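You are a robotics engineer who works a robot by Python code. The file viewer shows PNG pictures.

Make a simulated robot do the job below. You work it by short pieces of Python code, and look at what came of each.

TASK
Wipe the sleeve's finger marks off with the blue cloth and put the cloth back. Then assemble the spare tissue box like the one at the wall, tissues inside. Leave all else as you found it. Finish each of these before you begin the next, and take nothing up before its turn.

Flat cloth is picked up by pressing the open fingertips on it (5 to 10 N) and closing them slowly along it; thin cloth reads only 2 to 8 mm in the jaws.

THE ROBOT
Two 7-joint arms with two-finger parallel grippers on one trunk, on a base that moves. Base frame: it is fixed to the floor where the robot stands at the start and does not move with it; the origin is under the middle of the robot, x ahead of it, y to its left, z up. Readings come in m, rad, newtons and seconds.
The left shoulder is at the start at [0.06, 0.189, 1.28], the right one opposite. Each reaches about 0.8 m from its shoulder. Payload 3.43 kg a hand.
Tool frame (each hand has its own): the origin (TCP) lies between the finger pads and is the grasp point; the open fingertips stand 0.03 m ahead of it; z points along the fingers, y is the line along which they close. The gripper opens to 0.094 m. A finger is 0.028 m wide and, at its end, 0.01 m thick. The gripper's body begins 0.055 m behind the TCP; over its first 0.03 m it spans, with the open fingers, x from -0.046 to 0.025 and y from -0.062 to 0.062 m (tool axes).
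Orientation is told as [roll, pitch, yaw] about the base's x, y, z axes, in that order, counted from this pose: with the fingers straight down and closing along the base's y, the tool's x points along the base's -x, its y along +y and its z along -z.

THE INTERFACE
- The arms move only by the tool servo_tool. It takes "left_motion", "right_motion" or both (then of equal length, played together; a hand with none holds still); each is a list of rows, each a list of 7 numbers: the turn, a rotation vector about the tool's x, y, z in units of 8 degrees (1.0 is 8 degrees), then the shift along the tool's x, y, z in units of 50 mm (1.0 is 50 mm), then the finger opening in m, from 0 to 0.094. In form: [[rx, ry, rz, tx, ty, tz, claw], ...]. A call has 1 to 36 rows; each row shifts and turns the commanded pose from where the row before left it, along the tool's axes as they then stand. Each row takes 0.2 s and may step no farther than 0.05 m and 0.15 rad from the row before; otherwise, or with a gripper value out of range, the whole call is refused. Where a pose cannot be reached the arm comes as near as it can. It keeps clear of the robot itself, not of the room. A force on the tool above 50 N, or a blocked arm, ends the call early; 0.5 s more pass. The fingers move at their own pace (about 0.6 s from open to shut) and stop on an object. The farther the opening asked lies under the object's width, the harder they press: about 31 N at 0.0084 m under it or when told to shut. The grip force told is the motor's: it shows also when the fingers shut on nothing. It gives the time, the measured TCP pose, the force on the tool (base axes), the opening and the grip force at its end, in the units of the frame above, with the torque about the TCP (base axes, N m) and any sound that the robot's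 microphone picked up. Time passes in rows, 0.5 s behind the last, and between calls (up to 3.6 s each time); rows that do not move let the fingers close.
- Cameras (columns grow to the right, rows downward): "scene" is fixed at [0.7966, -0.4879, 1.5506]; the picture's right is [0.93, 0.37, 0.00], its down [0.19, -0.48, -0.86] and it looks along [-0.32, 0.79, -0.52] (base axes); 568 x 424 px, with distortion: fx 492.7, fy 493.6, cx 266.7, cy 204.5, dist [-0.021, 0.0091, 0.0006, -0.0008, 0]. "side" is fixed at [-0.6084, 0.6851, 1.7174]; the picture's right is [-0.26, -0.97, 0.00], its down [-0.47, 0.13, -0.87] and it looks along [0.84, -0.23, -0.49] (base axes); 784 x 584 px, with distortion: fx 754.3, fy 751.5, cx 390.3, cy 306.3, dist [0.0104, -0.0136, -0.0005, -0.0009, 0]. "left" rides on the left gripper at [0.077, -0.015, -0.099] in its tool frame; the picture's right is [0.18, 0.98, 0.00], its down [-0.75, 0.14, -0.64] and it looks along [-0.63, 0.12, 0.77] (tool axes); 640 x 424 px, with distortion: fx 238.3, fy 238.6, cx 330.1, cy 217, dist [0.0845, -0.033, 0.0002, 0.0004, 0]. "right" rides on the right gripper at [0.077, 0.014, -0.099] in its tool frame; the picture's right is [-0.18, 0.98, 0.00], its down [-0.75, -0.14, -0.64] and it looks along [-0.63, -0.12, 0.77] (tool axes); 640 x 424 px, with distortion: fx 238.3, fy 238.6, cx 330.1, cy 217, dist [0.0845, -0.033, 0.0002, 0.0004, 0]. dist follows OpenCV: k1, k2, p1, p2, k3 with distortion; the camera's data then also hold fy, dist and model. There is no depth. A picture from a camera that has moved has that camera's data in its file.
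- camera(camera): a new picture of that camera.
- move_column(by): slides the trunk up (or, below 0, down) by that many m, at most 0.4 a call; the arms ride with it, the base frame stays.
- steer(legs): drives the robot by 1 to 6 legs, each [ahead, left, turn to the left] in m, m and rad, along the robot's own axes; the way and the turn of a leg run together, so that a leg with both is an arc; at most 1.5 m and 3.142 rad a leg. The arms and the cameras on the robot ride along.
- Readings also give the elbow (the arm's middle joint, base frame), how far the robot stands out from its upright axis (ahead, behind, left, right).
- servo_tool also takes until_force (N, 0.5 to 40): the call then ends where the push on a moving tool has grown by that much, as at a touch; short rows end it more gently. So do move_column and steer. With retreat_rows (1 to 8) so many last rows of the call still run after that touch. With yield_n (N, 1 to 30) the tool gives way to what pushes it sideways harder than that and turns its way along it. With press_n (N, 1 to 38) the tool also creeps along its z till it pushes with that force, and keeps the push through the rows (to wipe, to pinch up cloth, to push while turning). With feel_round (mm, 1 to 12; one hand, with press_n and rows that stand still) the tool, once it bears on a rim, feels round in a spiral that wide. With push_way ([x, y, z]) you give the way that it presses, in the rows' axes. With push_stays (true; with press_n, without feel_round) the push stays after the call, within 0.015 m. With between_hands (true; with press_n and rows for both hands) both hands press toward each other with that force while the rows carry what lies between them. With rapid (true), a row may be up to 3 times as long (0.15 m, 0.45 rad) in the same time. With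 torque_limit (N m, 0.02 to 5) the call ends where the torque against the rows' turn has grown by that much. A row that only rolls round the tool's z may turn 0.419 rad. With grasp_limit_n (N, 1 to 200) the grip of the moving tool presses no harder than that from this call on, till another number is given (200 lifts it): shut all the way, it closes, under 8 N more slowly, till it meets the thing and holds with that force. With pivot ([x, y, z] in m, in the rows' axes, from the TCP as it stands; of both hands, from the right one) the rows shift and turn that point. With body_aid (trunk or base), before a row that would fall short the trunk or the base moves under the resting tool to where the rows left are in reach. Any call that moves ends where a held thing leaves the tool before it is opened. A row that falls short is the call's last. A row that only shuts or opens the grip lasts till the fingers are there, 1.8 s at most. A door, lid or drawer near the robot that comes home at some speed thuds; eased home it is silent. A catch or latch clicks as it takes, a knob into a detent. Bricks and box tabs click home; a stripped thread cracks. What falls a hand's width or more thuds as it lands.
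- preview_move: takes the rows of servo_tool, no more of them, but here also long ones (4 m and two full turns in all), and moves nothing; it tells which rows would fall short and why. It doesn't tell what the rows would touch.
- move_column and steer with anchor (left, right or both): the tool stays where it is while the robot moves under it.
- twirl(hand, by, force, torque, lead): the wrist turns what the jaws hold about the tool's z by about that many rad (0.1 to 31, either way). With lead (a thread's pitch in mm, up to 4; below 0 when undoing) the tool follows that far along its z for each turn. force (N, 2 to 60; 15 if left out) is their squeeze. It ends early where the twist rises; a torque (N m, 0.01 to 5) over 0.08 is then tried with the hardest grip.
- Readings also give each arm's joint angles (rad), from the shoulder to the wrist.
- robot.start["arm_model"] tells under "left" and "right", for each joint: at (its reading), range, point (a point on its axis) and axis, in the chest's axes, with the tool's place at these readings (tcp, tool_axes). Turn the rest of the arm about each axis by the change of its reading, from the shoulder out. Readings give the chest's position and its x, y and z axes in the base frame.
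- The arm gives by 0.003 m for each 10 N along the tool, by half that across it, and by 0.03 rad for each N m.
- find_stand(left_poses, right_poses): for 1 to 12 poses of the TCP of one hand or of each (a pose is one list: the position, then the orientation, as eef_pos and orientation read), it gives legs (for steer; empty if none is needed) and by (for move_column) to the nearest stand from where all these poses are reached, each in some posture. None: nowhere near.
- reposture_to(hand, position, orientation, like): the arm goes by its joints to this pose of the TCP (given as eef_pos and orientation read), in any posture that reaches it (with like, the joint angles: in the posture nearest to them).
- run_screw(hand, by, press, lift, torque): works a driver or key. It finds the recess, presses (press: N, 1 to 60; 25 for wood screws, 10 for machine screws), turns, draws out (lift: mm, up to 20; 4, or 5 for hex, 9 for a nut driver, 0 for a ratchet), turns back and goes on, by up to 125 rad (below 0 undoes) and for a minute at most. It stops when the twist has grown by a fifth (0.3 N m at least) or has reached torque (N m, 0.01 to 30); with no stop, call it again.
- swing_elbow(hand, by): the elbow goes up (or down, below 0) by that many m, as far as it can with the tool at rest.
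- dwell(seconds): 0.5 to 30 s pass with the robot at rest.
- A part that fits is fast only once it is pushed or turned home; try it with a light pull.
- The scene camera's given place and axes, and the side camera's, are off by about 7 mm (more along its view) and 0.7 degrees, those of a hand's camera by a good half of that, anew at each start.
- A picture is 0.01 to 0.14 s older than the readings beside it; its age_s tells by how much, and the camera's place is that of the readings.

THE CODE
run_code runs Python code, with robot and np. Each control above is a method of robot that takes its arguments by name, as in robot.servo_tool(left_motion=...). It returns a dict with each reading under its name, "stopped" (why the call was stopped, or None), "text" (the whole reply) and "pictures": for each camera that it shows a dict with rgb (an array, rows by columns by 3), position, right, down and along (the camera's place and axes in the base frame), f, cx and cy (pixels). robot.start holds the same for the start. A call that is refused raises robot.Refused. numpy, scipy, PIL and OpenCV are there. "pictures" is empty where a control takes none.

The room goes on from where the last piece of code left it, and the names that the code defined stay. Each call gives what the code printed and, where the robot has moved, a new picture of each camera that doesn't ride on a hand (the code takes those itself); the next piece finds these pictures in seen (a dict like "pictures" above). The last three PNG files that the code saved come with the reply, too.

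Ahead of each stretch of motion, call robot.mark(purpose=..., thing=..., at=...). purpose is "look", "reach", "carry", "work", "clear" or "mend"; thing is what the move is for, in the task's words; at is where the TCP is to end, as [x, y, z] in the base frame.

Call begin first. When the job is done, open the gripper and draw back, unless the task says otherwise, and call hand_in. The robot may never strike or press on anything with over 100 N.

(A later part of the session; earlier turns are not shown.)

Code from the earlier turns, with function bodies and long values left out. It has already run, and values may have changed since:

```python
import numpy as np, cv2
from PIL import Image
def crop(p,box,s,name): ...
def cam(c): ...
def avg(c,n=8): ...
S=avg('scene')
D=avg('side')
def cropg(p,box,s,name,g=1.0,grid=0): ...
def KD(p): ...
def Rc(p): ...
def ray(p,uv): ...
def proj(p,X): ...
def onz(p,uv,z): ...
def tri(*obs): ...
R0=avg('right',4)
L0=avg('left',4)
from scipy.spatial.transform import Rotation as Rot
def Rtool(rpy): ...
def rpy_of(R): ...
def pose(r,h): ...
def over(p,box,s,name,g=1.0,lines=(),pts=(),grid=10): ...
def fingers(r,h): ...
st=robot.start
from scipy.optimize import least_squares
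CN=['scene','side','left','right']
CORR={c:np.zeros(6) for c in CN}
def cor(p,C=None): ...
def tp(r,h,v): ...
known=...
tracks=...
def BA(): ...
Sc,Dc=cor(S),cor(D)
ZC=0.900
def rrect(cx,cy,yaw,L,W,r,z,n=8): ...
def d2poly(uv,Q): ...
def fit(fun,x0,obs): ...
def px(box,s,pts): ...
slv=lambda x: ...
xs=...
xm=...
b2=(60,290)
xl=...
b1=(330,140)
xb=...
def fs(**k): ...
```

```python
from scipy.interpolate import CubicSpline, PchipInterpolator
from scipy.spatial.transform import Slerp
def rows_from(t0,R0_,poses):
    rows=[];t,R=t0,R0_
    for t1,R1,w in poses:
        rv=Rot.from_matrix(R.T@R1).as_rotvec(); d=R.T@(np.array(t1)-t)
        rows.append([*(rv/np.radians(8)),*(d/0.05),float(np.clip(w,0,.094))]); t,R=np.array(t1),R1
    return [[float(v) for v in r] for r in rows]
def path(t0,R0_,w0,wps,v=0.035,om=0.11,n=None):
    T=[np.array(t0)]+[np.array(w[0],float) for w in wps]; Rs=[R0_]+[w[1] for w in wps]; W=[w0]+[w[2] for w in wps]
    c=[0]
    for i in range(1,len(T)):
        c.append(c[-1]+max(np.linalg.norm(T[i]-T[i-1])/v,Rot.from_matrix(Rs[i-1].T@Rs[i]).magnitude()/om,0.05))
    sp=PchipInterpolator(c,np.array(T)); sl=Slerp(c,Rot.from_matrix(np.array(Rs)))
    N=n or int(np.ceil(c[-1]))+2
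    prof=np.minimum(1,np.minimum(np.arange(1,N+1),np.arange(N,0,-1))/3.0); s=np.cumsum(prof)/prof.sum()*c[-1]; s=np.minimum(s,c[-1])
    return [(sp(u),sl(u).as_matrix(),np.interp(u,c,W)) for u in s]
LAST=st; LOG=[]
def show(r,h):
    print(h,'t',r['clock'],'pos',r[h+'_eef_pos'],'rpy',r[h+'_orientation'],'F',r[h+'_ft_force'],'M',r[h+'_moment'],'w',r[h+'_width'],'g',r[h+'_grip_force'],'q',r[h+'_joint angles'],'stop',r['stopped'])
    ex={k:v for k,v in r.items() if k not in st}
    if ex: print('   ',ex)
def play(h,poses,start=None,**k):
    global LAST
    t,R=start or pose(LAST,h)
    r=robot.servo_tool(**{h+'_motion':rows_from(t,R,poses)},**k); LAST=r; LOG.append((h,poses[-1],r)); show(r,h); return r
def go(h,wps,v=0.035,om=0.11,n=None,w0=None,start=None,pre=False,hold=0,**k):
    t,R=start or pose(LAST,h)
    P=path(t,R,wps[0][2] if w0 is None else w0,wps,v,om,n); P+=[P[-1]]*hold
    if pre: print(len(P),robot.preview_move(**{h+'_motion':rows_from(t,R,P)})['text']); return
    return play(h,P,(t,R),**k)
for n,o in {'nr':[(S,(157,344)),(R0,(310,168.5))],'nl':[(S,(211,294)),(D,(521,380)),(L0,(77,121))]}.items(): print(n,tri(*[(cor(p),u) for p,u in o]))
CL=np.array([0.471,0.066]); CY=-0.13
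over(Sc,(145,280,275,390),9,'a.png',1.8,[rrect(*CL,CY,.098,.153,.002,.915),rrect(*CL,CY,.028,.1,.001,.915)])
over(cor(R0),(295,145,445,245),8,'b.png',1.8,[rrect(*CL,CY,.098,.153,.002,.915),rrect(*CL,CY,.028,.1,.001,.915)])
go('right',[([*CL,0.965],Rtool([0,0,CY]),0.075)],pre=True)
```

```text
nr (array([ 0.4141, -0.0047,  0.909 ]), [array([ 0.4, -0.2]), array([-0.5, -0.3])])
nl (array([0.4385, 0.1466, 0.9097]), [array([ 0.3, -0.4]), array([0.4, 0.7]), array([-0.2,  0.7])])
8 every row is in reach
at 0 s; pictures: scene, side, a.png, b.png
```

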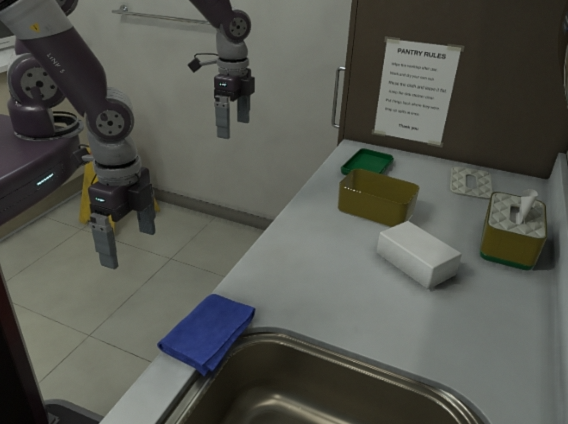

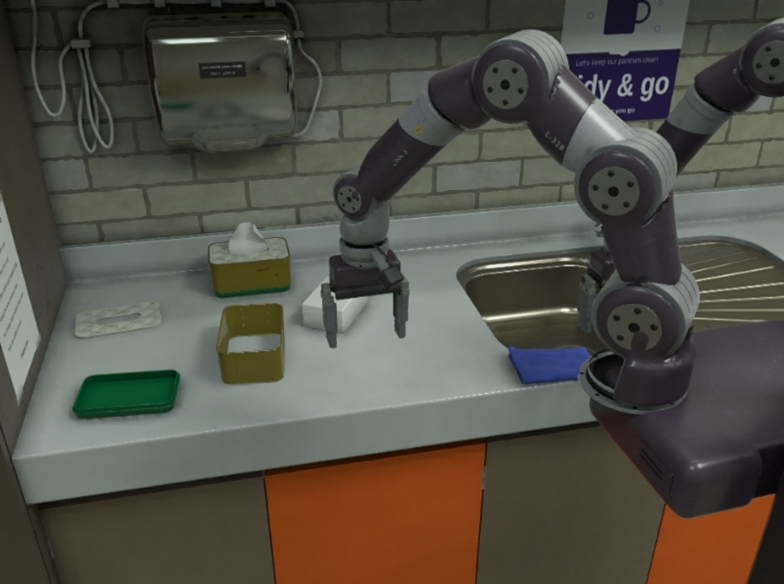

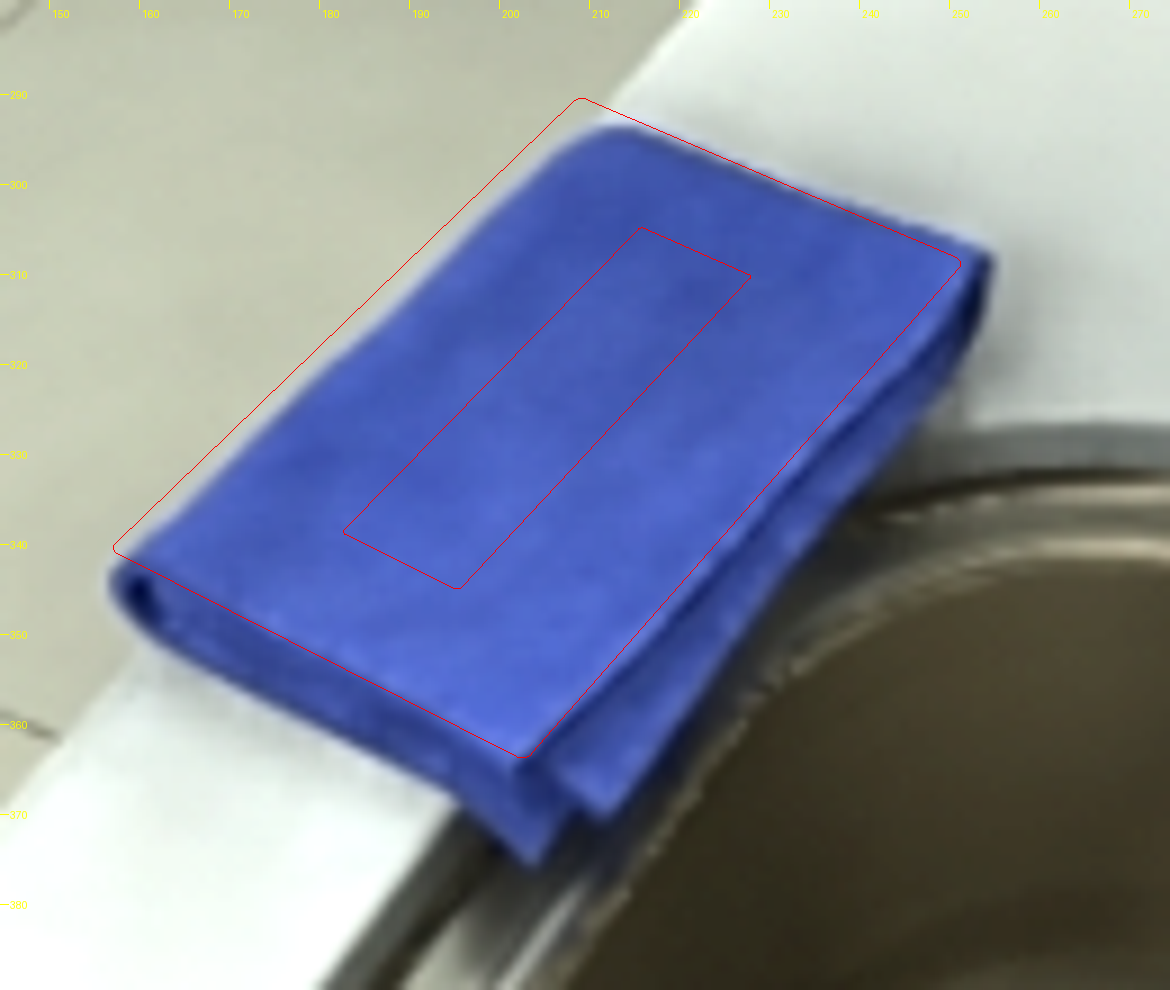

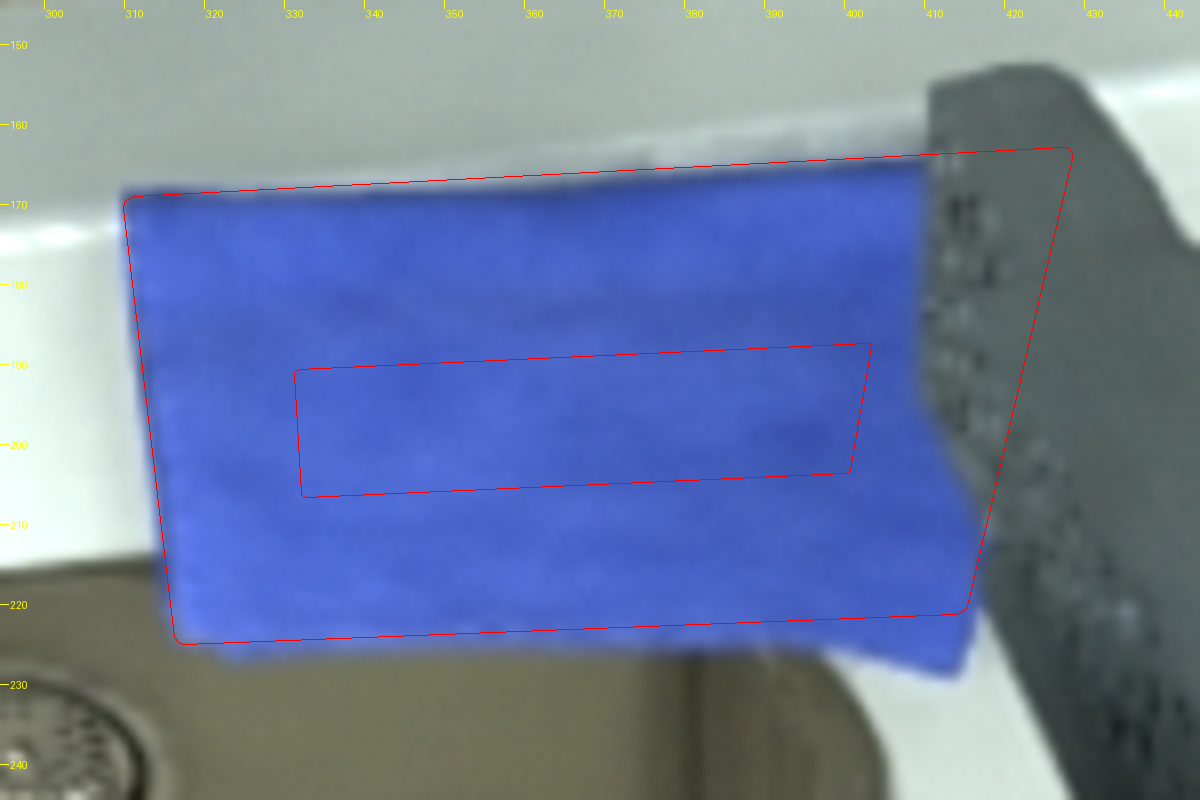

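```python
CL=np.array([0.473,0.064]); CY=np.pi-0.15
RC=Rtool([0,0,CY])
robot.mark(purpose='reach',thing='blue cloth',at=[*CL,0.94])
r=go('right',[([0.43,0.055,1.04],Rtool([0,0,CY/2]),0.08),([*CL,0.968],RC,0.07)],om=0.14,w0=0.094)
R1=cam('right'); R1['name']='right'; print(R1['position'],R1['along'])
cropg(R1,(0,0,640,424),2,'a.png',1.5,20)
```

```text
right t 5.9 pos [0.472, 0.0624, 0.9696] rpy [-0.001, -0.001, 2.987] F [0.1, 0.6, 0.0] M [-0.01, 0.01, 0.0] w 0.0709 g 0.1 q [-0.548, 1.075, 0.126, 1.351, 0.003, 0.59, -2.442] stop None
    {"right joints allow a turn about the tool's z of": [5.411, -0.524]}
[0.546  0.0359 1.0703] [-0.6065  0.2132 -0.7659]
at 6 s; pictures: scene, side, a.png
```

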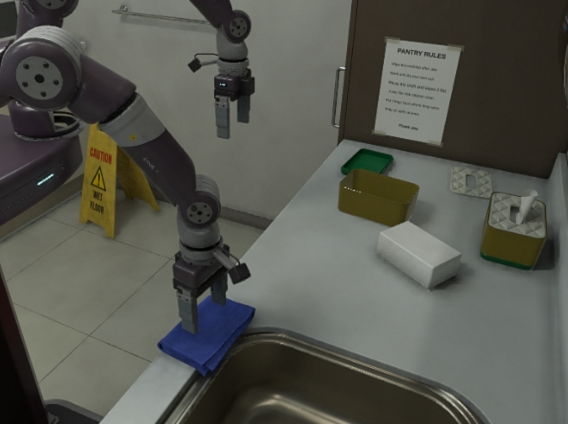

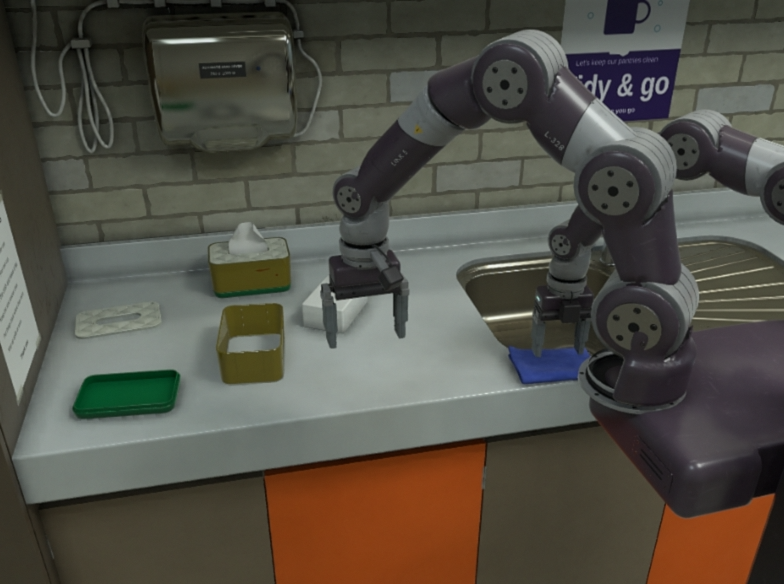

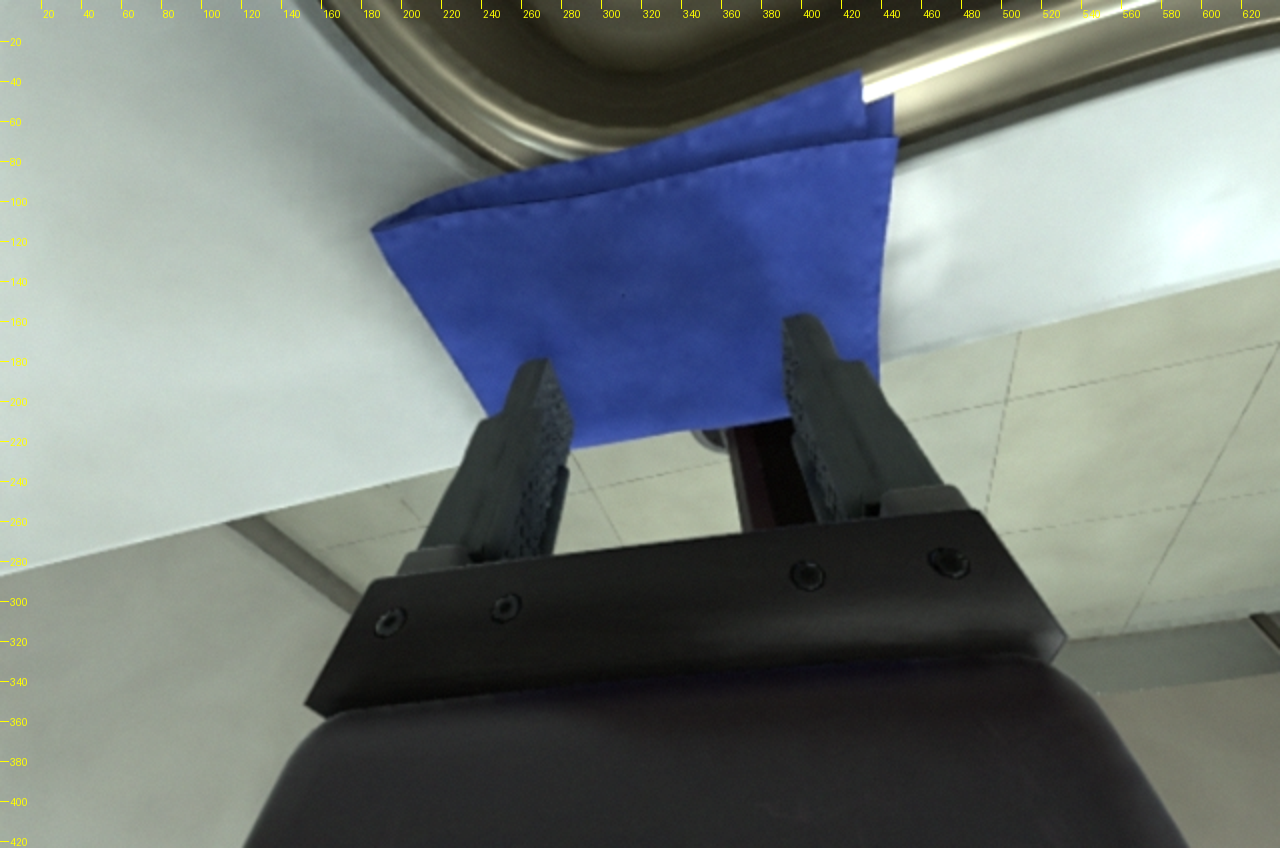

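```python
def cam(c):
    p=robot.camera(camera=c)['pictures'][c]; p['name']=c; return p
S1=dict(seen['scene'],name='scene'); D1=dict(seen['side'],name='side'); r1=r
t,R=pose(LAST,'right')
r=go('right',[([t[0],t[1],0.926],R,0.07)],v=0.005,until_force=4)
print(r['text'])
zt=r['right_eef_pos'][2]
if r['stopped']:
    ws=[0.07]*3+list(np.linspace(0.07,0.0,15)[1:])+[0,0]
    r=robot.servo_tool(right_motion=[[0,0,0,0,0,0,float(w)] for w in ws],press_n=7); LAST=r; show(r,'right')
R2=cam('right'); cropg(R2,(0,0,640,424),2,'a.png',1.5,20)
cropg(cam('scene'),(135,250,285,390),7,'b.png',1.8,10)
```

```text
right t 8.2 pos [0.4714, 0.0627, 0.9405] rpy [-0.001, 0.005, 2.986] F [0.6, -0.1, 3.1] M [0.01, -0.04, -0.01] w 0.068 g 0.6 q [-0.548, 1.141, 0.138, 1.306, 0.0, 0.55, -2.438] stop stopped in row 9 (right hand): the force on the tool changed by as much as was asked; the commanded pose now lies on the row's line, as far along as the tool got
    {"right joints allow a turn about the tool's z of": [5.411, -0.524], 'stopped in row 9 (right hand)': "the force on the tool changed by as much as was asked; the commanded pose now lies on the row's line, as far along as the tool got"}
clock: 8.2
left_eef_pos: [0.3353, 0.465, 1.1462]
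left_orientation: [-0.002, 0.001, 0.001]
left_ft_force: [0.4, -0.6, 0.3]
left_moment: [0.01, 0.02, 0.01]
left_width: 0.094
left_grip_force: 0.1
left_joint angles: [0.789, 0.295, 0.433, 1.663, 0.0, 0.75, -0.789]
left_elbow: [0.1863, 0.3172, 1.527]
right_eef_pos: [0.4714, 0.0627, 0.9405]
right_orientation: [-0.001, 0.005, 2.986]
right_ft_force: [0.6, -0.1, 3.1]
right_moment: [0.01, -0.04, -0.01]
right_width: 0.068
right_grip_force: 0.6
right_joint angles: [-0.548, 1.141, 0.138, 1.306, 0.0, 0.55, -2.438]
right_elbow: [0.3215, -0.0296, 1.3602]
right joints allow a turn about the tool's z of: [5.411, -0.524]
trunk travel left (down, up): [-0.852, 0.138]
robot x, y, heading: [0.0033, -0.0019, 0.006]
stands out: [0.573, 0.23, 0.528, 0.277]
chest position: [0.0021, 0.0024, 1.2799]
chest axes: [[1.0, 0.0, -0.0017], [0.0, 1.0, -0.0017], [0.0017, 0.0017, 1.0]]
stopped in row 9 (right hand): the force on the tool changed by as much as was asked; the commanded pose now lies on the row's line, as far along as the tool got
right t 13.4 pos [0.4718, 0.0631, 0.9384] rpy [0.0, 0.003, 2.992] F [-0.5, -1.8, 7.7] M [0.02, -0.01, 0.02] w 0.0148 g 31.5 q [-0.548, 1.152, 0.136, 1.292, 0.002, 0.56, -2.445] stop None
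    {'left_mean force': [-0.01, 0.02, 0.02], 'right_mean force': [-0.08, -0.09, 6.55], "right joints allow a turn about the tool's z of": [5.411, -0.524]}
at 13 s; pictures: scene, side, a.png, b.png
```

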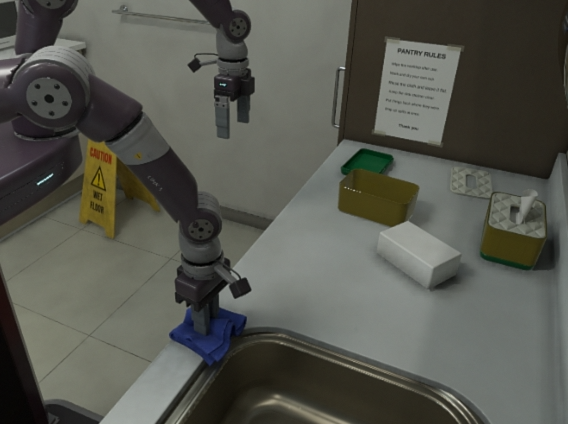

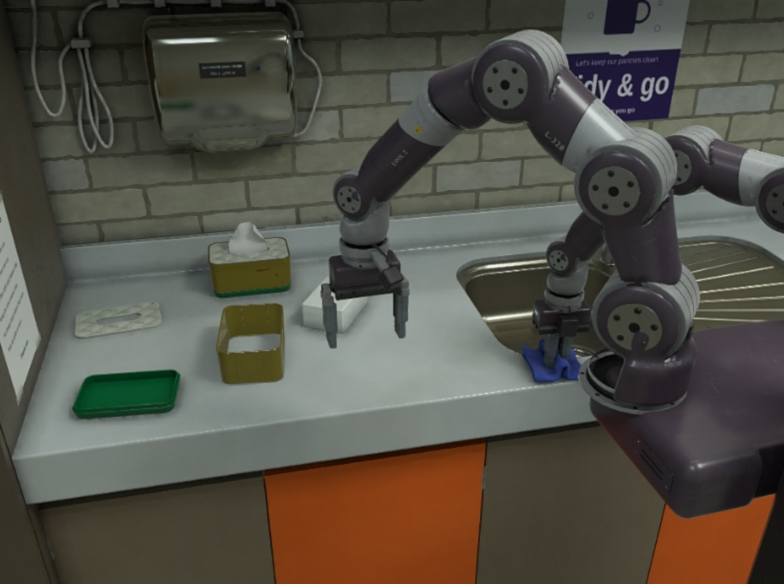

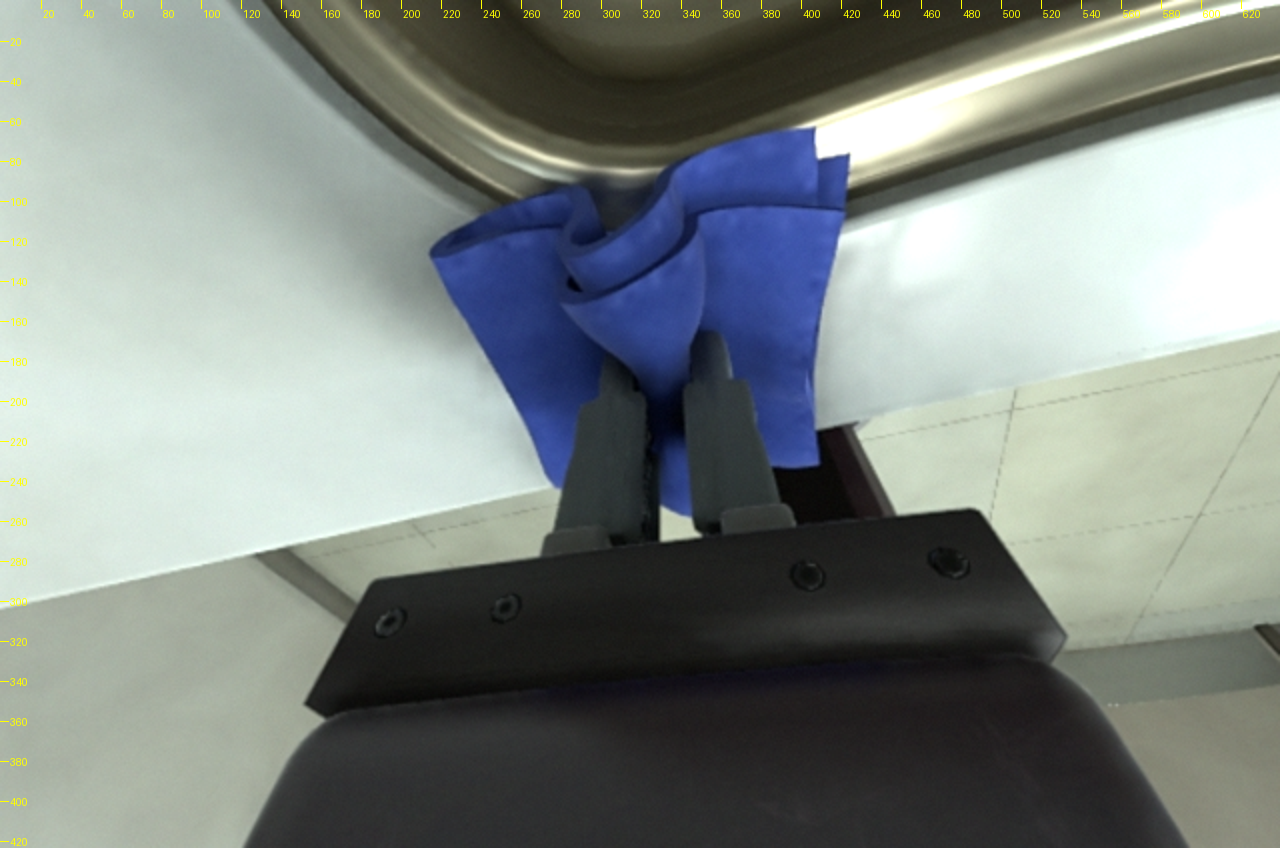

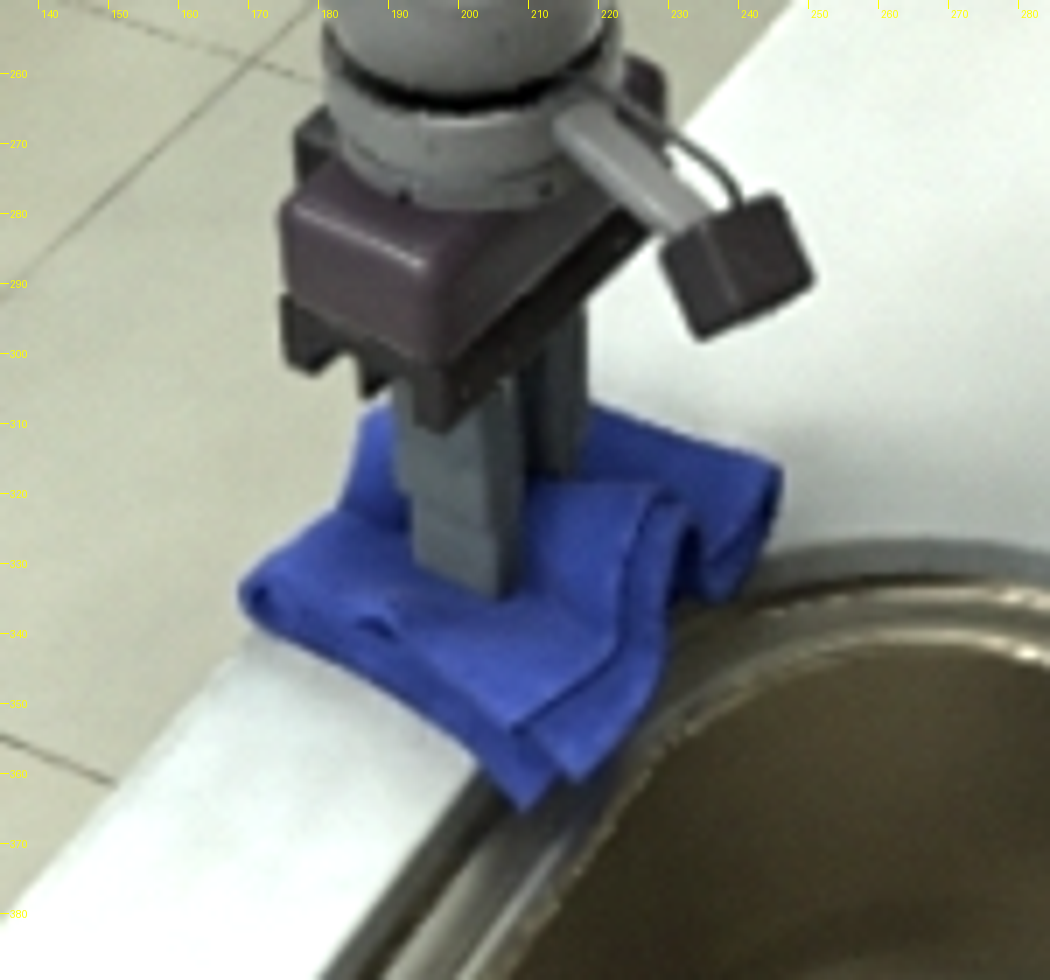

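```python
PICK=pose(LAST,'right')
def Rw(pitch,yaw=-0.048,roll=np.pi):
    return Rot.from_euler('z',yaw).as_matrix()@Rot.from_euler('y',-pitch).as_matrix()@Rtool([0,0,roll])
robot.mark(purpose='carry',thing='blue cloth',at=[0.84,0.56,0.975])
t,R=PICK
r=go('right',[(t+[0,0,0.06],R,0),([0.52,0.065,1.16],Rw(0.6,0),0)])
R3=cam('right'); cropg(R3,(0,0,640,424),2,'a.png',1.5,20)
cropg(cam('scene'),(170,100,320,240),7,'b.png',1.8,10)
```

```text
right t 15.8 pos [0.5202, 0.0657, 1.1573] rpy [-0.004, 0.594, 3.137] F [-0.1, 0.8, -0.5] M [0.0, 0.02, -0.1] w 0.0141 g 30.0 q [-0.634, 0.522, 0.276, 1.599, -0.963, 0.414, -1.669] stop None
    {"right joints allow a turn about the tool's z of": [5.061, -1.396]}
at 16 s; pictures: scene, side, a.png, b.png
```

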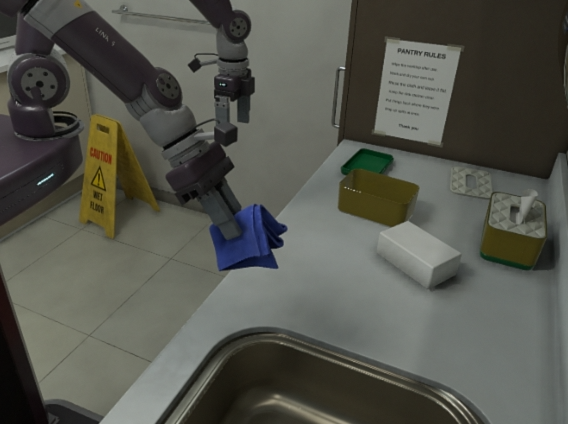

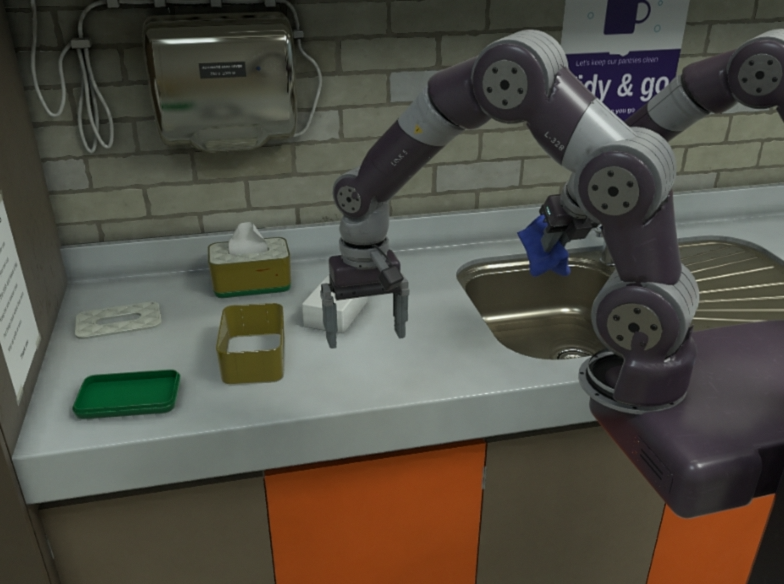

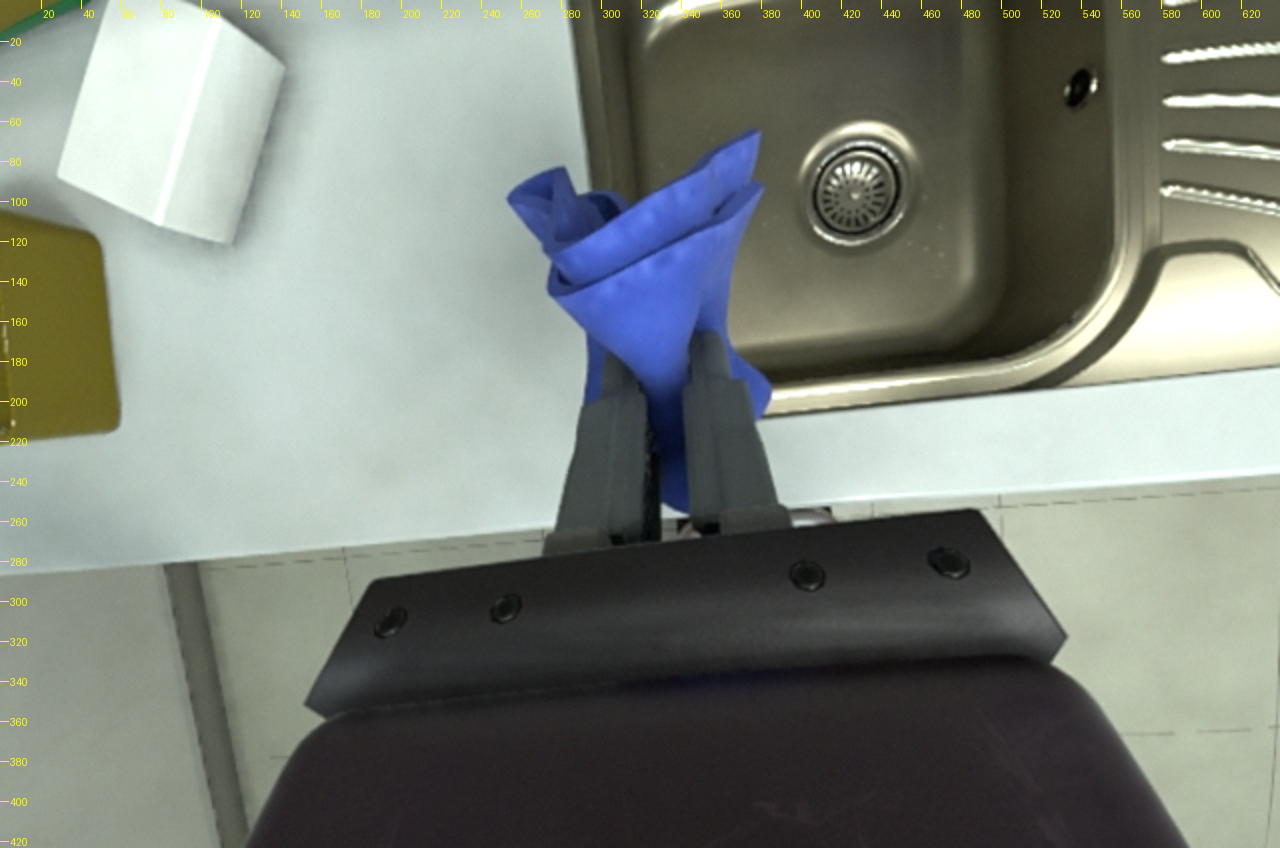

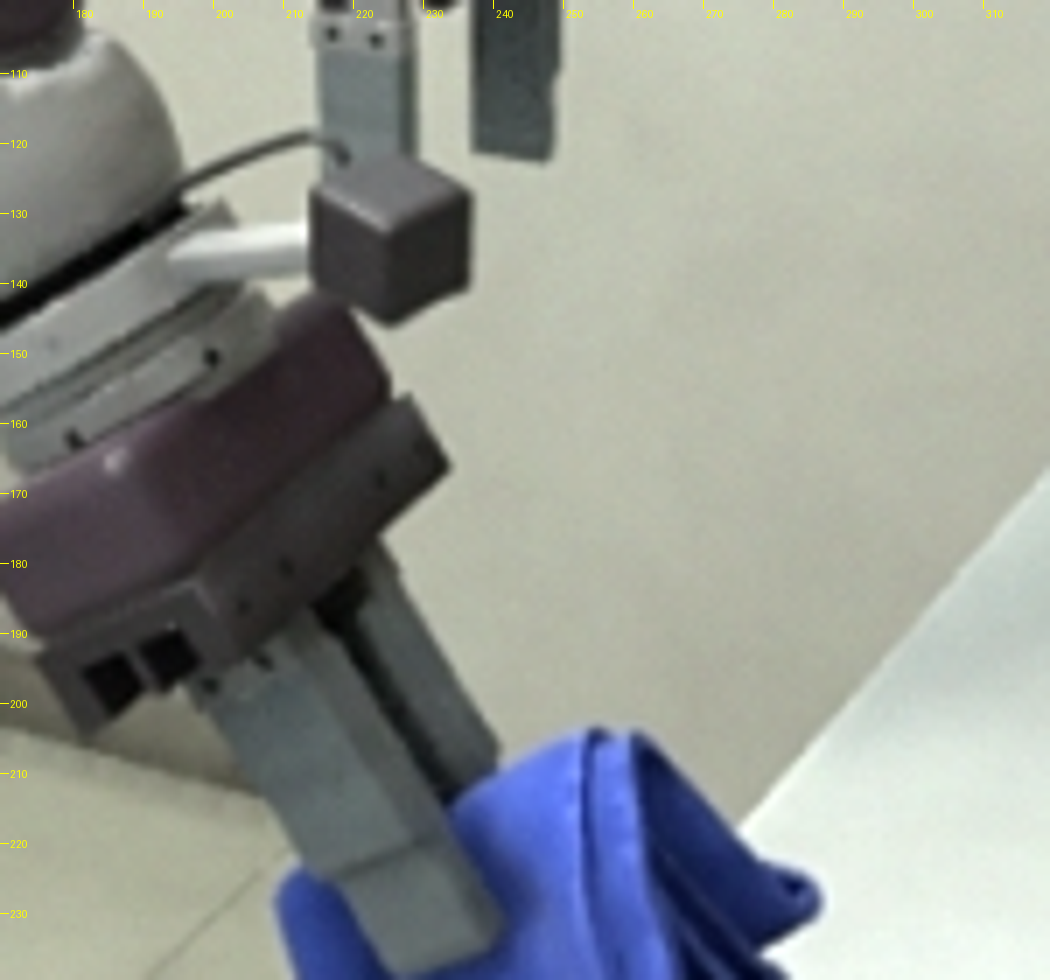

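```python
print('sign',onz(Sc,(110,238),0),onz(Sc,(160,208),0))
r=robot.steer(legs=[[0.19,0.465,-0.048]]); LAST=r; print(r['text'])
L1=cam('left'); R4=cam('right')
if not r['stopped']:
    r=robot.move_column(by=-0.07); LAST=r; show(r,'right'); show(r,'left')
L2=avg('left',4); R5=avg('right',4)
cropg(L2,(0,0,640,424),2,'a.png',1.5,20);cropg(R5,(0,0,640,424),2,'b.png',1.5,20);cropg(L1,(0,0,640,424),2,'c.png',1.5,20)
```

```text
sign [-0.7844  1.2197  0.    ] [-0.711   1.5962  0.    ]
clock: 19.2
left_eef_pos: [0.5585, 0.911, 1.1484]
left_orientation: [0.0, 0.002, -0.049]
left_ft_force: [-0.1, 0.3, 0.2]
left_moment: [0.0, 0.04, 0.03]
left_width: 0.094
left_grip_force: 0.0
left_joint angles: [0.787, 0.295, 0.433, 1.663, 0.0, 0.752, -0.787]
left_elbow: [0.4049, 0.7712, 1.5265]
right_eef_pos: [0.7241, 0.5023, 1.1578]
right_orientation: [-0.006, 0.593, 3.091]
right_ft_force: [0.7, -0.6, -0.1]
right_moment: [0.0, 0.06, -0.03]
right_width: 0.0141
right_grip_force: 30.2
right_joint angles: [-0.632, 0.52, 0.276, 1.6, -0.963, 0.412, -1.67]
right_elbow: [0.4363, 0.3923, 1.5039]
trunk travel left (down, up): [-0.852, 0.138]
robot x, y, heading: [0.2027, 0.463, -0.046]
stands out: [0.548, 0.26, 0.526, 0.28]
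chest position: [0.2037, 0.4637, 1.2796]
chest axes: [[0.9989, -0.0479, -0.0009], [0.0479, 0.9989, -0.0003], [0.0009, 0.0003, 1.0]]
right t 21.4 pos [0.724, 0.5034, 1.0881] rpy [-0.004, 0.593, 3.092] F [0.0, -0.2, -0.7] M [0.03, 0.04, -0.08] w 0.0141 g 30.1 q [-0.632, 0.524, 0.269, 1.604, -0.967, 0.412, -1.669] stop None
left t 21.4 pos [0.5598, 0.9128, 1.0774] rpy [-0.002, 0.002, -0.049] F [0.2, 0.0, -0.6] M [0.01, 0.01, 0.02] w 0.094 g 0.1 q [0.789, 0.29, 0.443, 1.655, 0.0, 0.754, -0.789] stop None
at 22 s; pictures: scene, side, a.png, b.png, c.png
```

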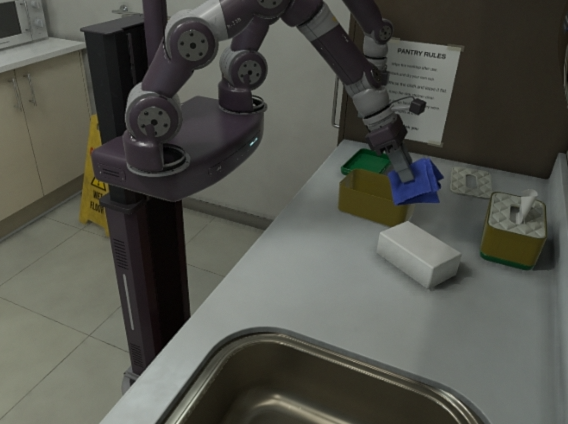

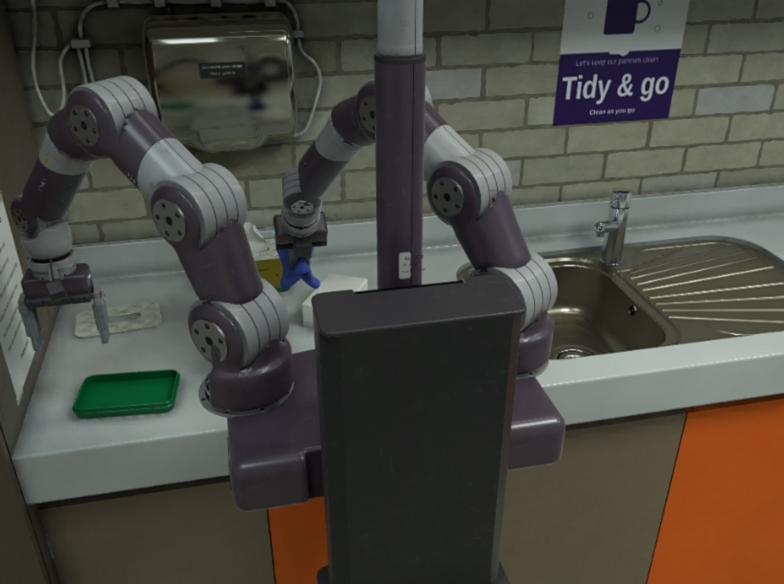

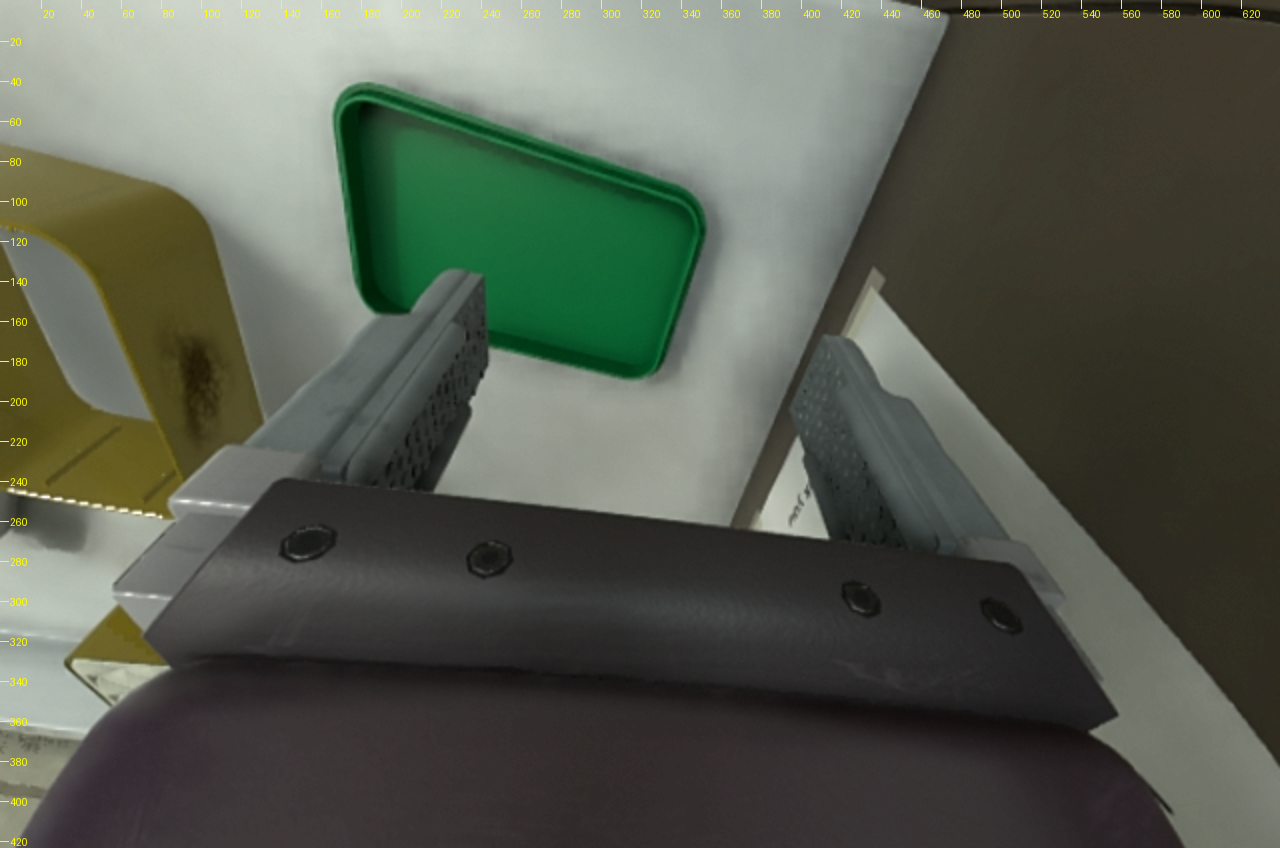

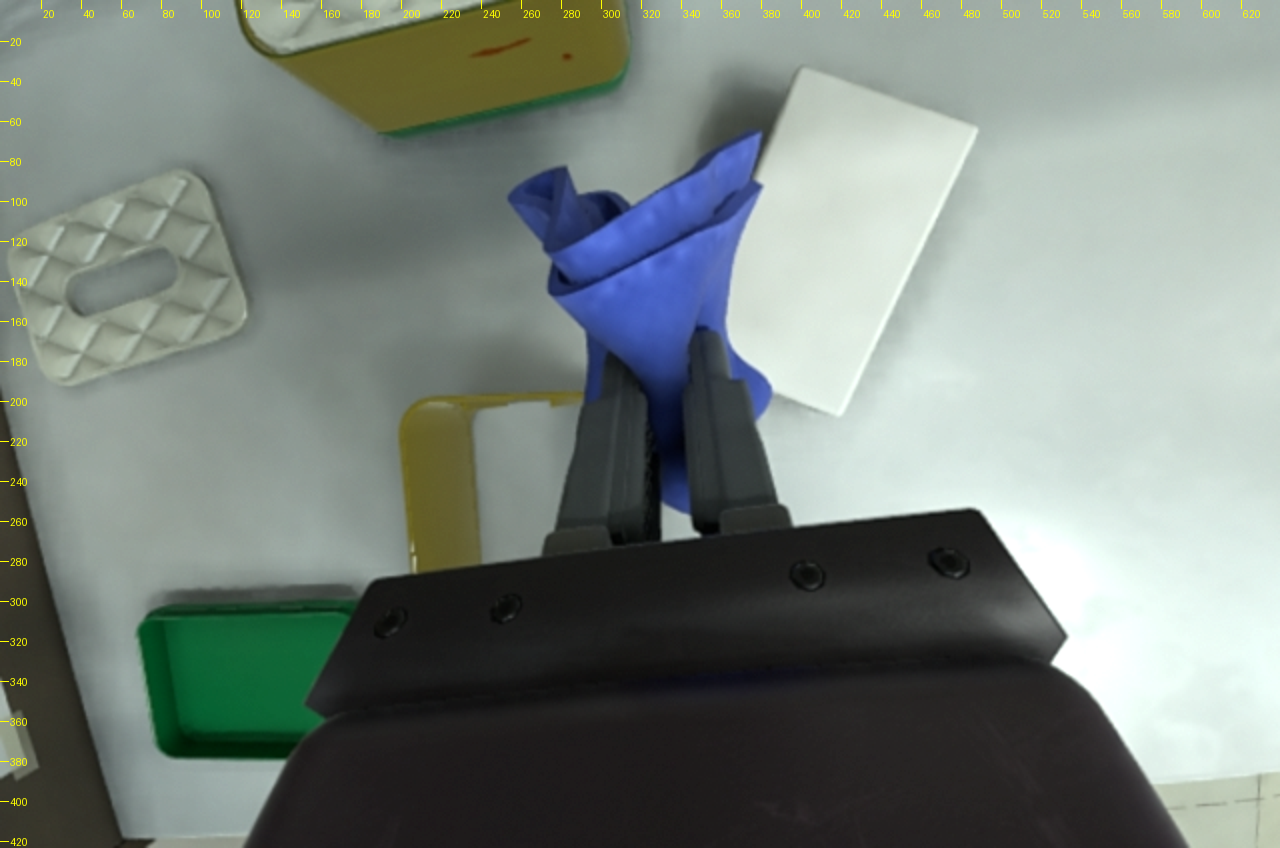

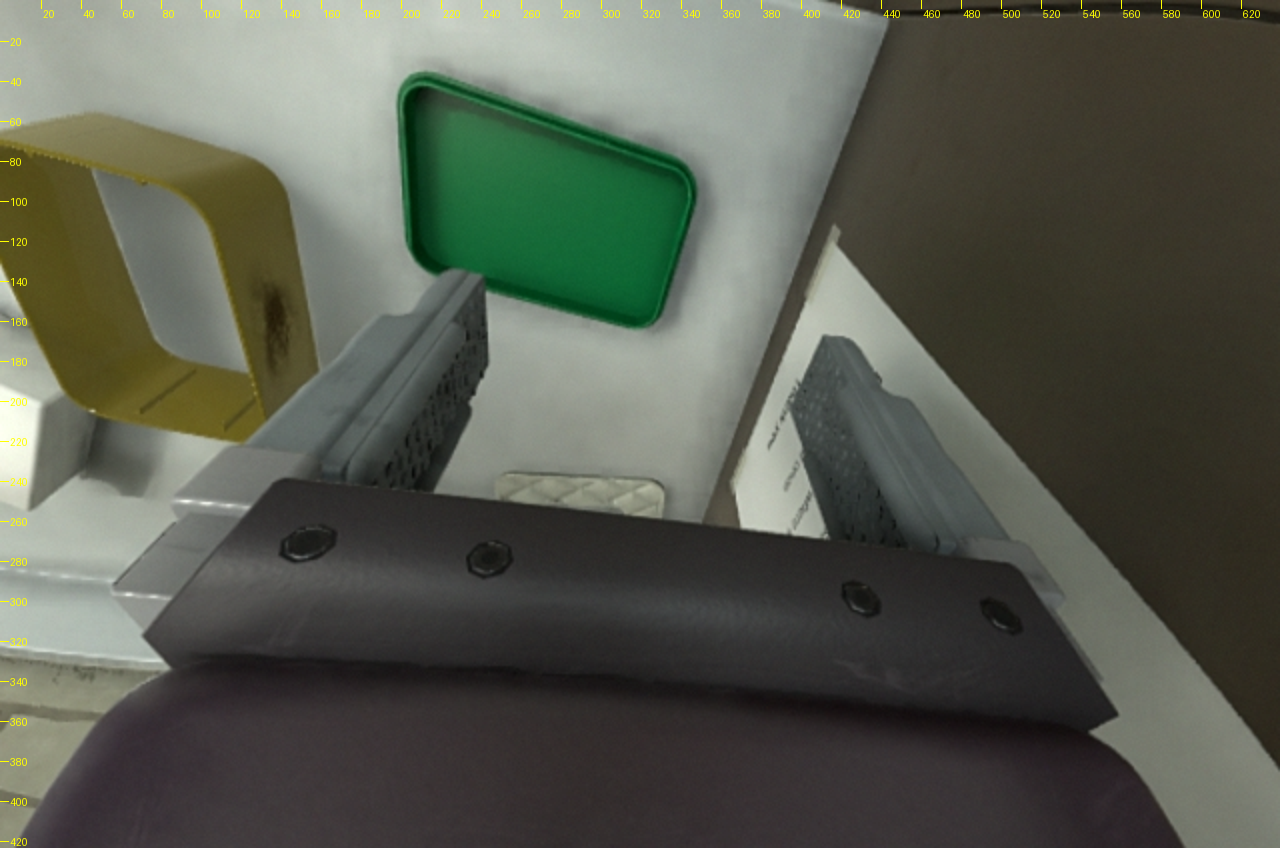

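```python
S2=avg('scene',4); D2=avg('side',4); r2=LAST
def rect(p,o,ex,ey,w,h,res=0.0002,g=1.0):
    u=(np.arange(int(w/res))+.5)*res-w/2; v=(np.arange(int(h/res))+.5)*res-h/2
    U,V=np.meshgrid(u,v); X=np.array(o)+U[...,None]*np.array(ex)+V[...,None]*np.array(ey)
    q=cor(p); Xc=(X-q['position'])@Rc(q).T; x=Xc[...,0]/Xc[...,2]; y=Xc[...,1]/Xc[...,2]
    K,d=KD(q); r2_=x*x+y*y; k=1+d[0]*r2_+d[1]*r2_**2
    xd=x*k+2*d[2]*x*y+d[3]*(r2_+2*x*x); yd=y*k+d[2]*(r2_+2*y*y)+2*d[3]*x*y
    mx=(K[0,0]*xd+K[0,2]).astype(np.float32); my=(K[1,1]*yd+K[1,2]).astype(np.float32); mx[(r2_>3)|(Xc[...,2]<=0)]=-10
    return np.clip(cv2.remap(p['rgb'],mx,my,cv2.INTER_CUBIC).astype(float)*g,0,255).astype(np.uint8)
e=np.array([np.cos(xs[2]),np.sin(xs[2]),0]); nn=np.array([-e[1],e[0],0]); o=np.array([xs[0],xs[1],0.935])+nn*0.058
Image.fromarray(np.vstack([rect(p,o,e,[0,0,-1],0.2,0.1,g=2.2) for p in (L1,L2)])).save('a.png')
over(cor(L1),(0,20,380,270),4,'b.png',1.8,slv(xs)+[rrect(*xb),rrect(*xl[:7])])
t,R=pose(LAST,'right')
over(cor(S2),(350,110,470,230),9,'c.png',2.0,fingers(LAST,'right')+[np.array([[-.05,0,.03],[.05,0,.03],[.05,0,.07],[-.05,0,.07],[-.05,0,.03]])@R.T+t])
```

```text
at 22 s; pictures: a.png, b.png, c.png
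```

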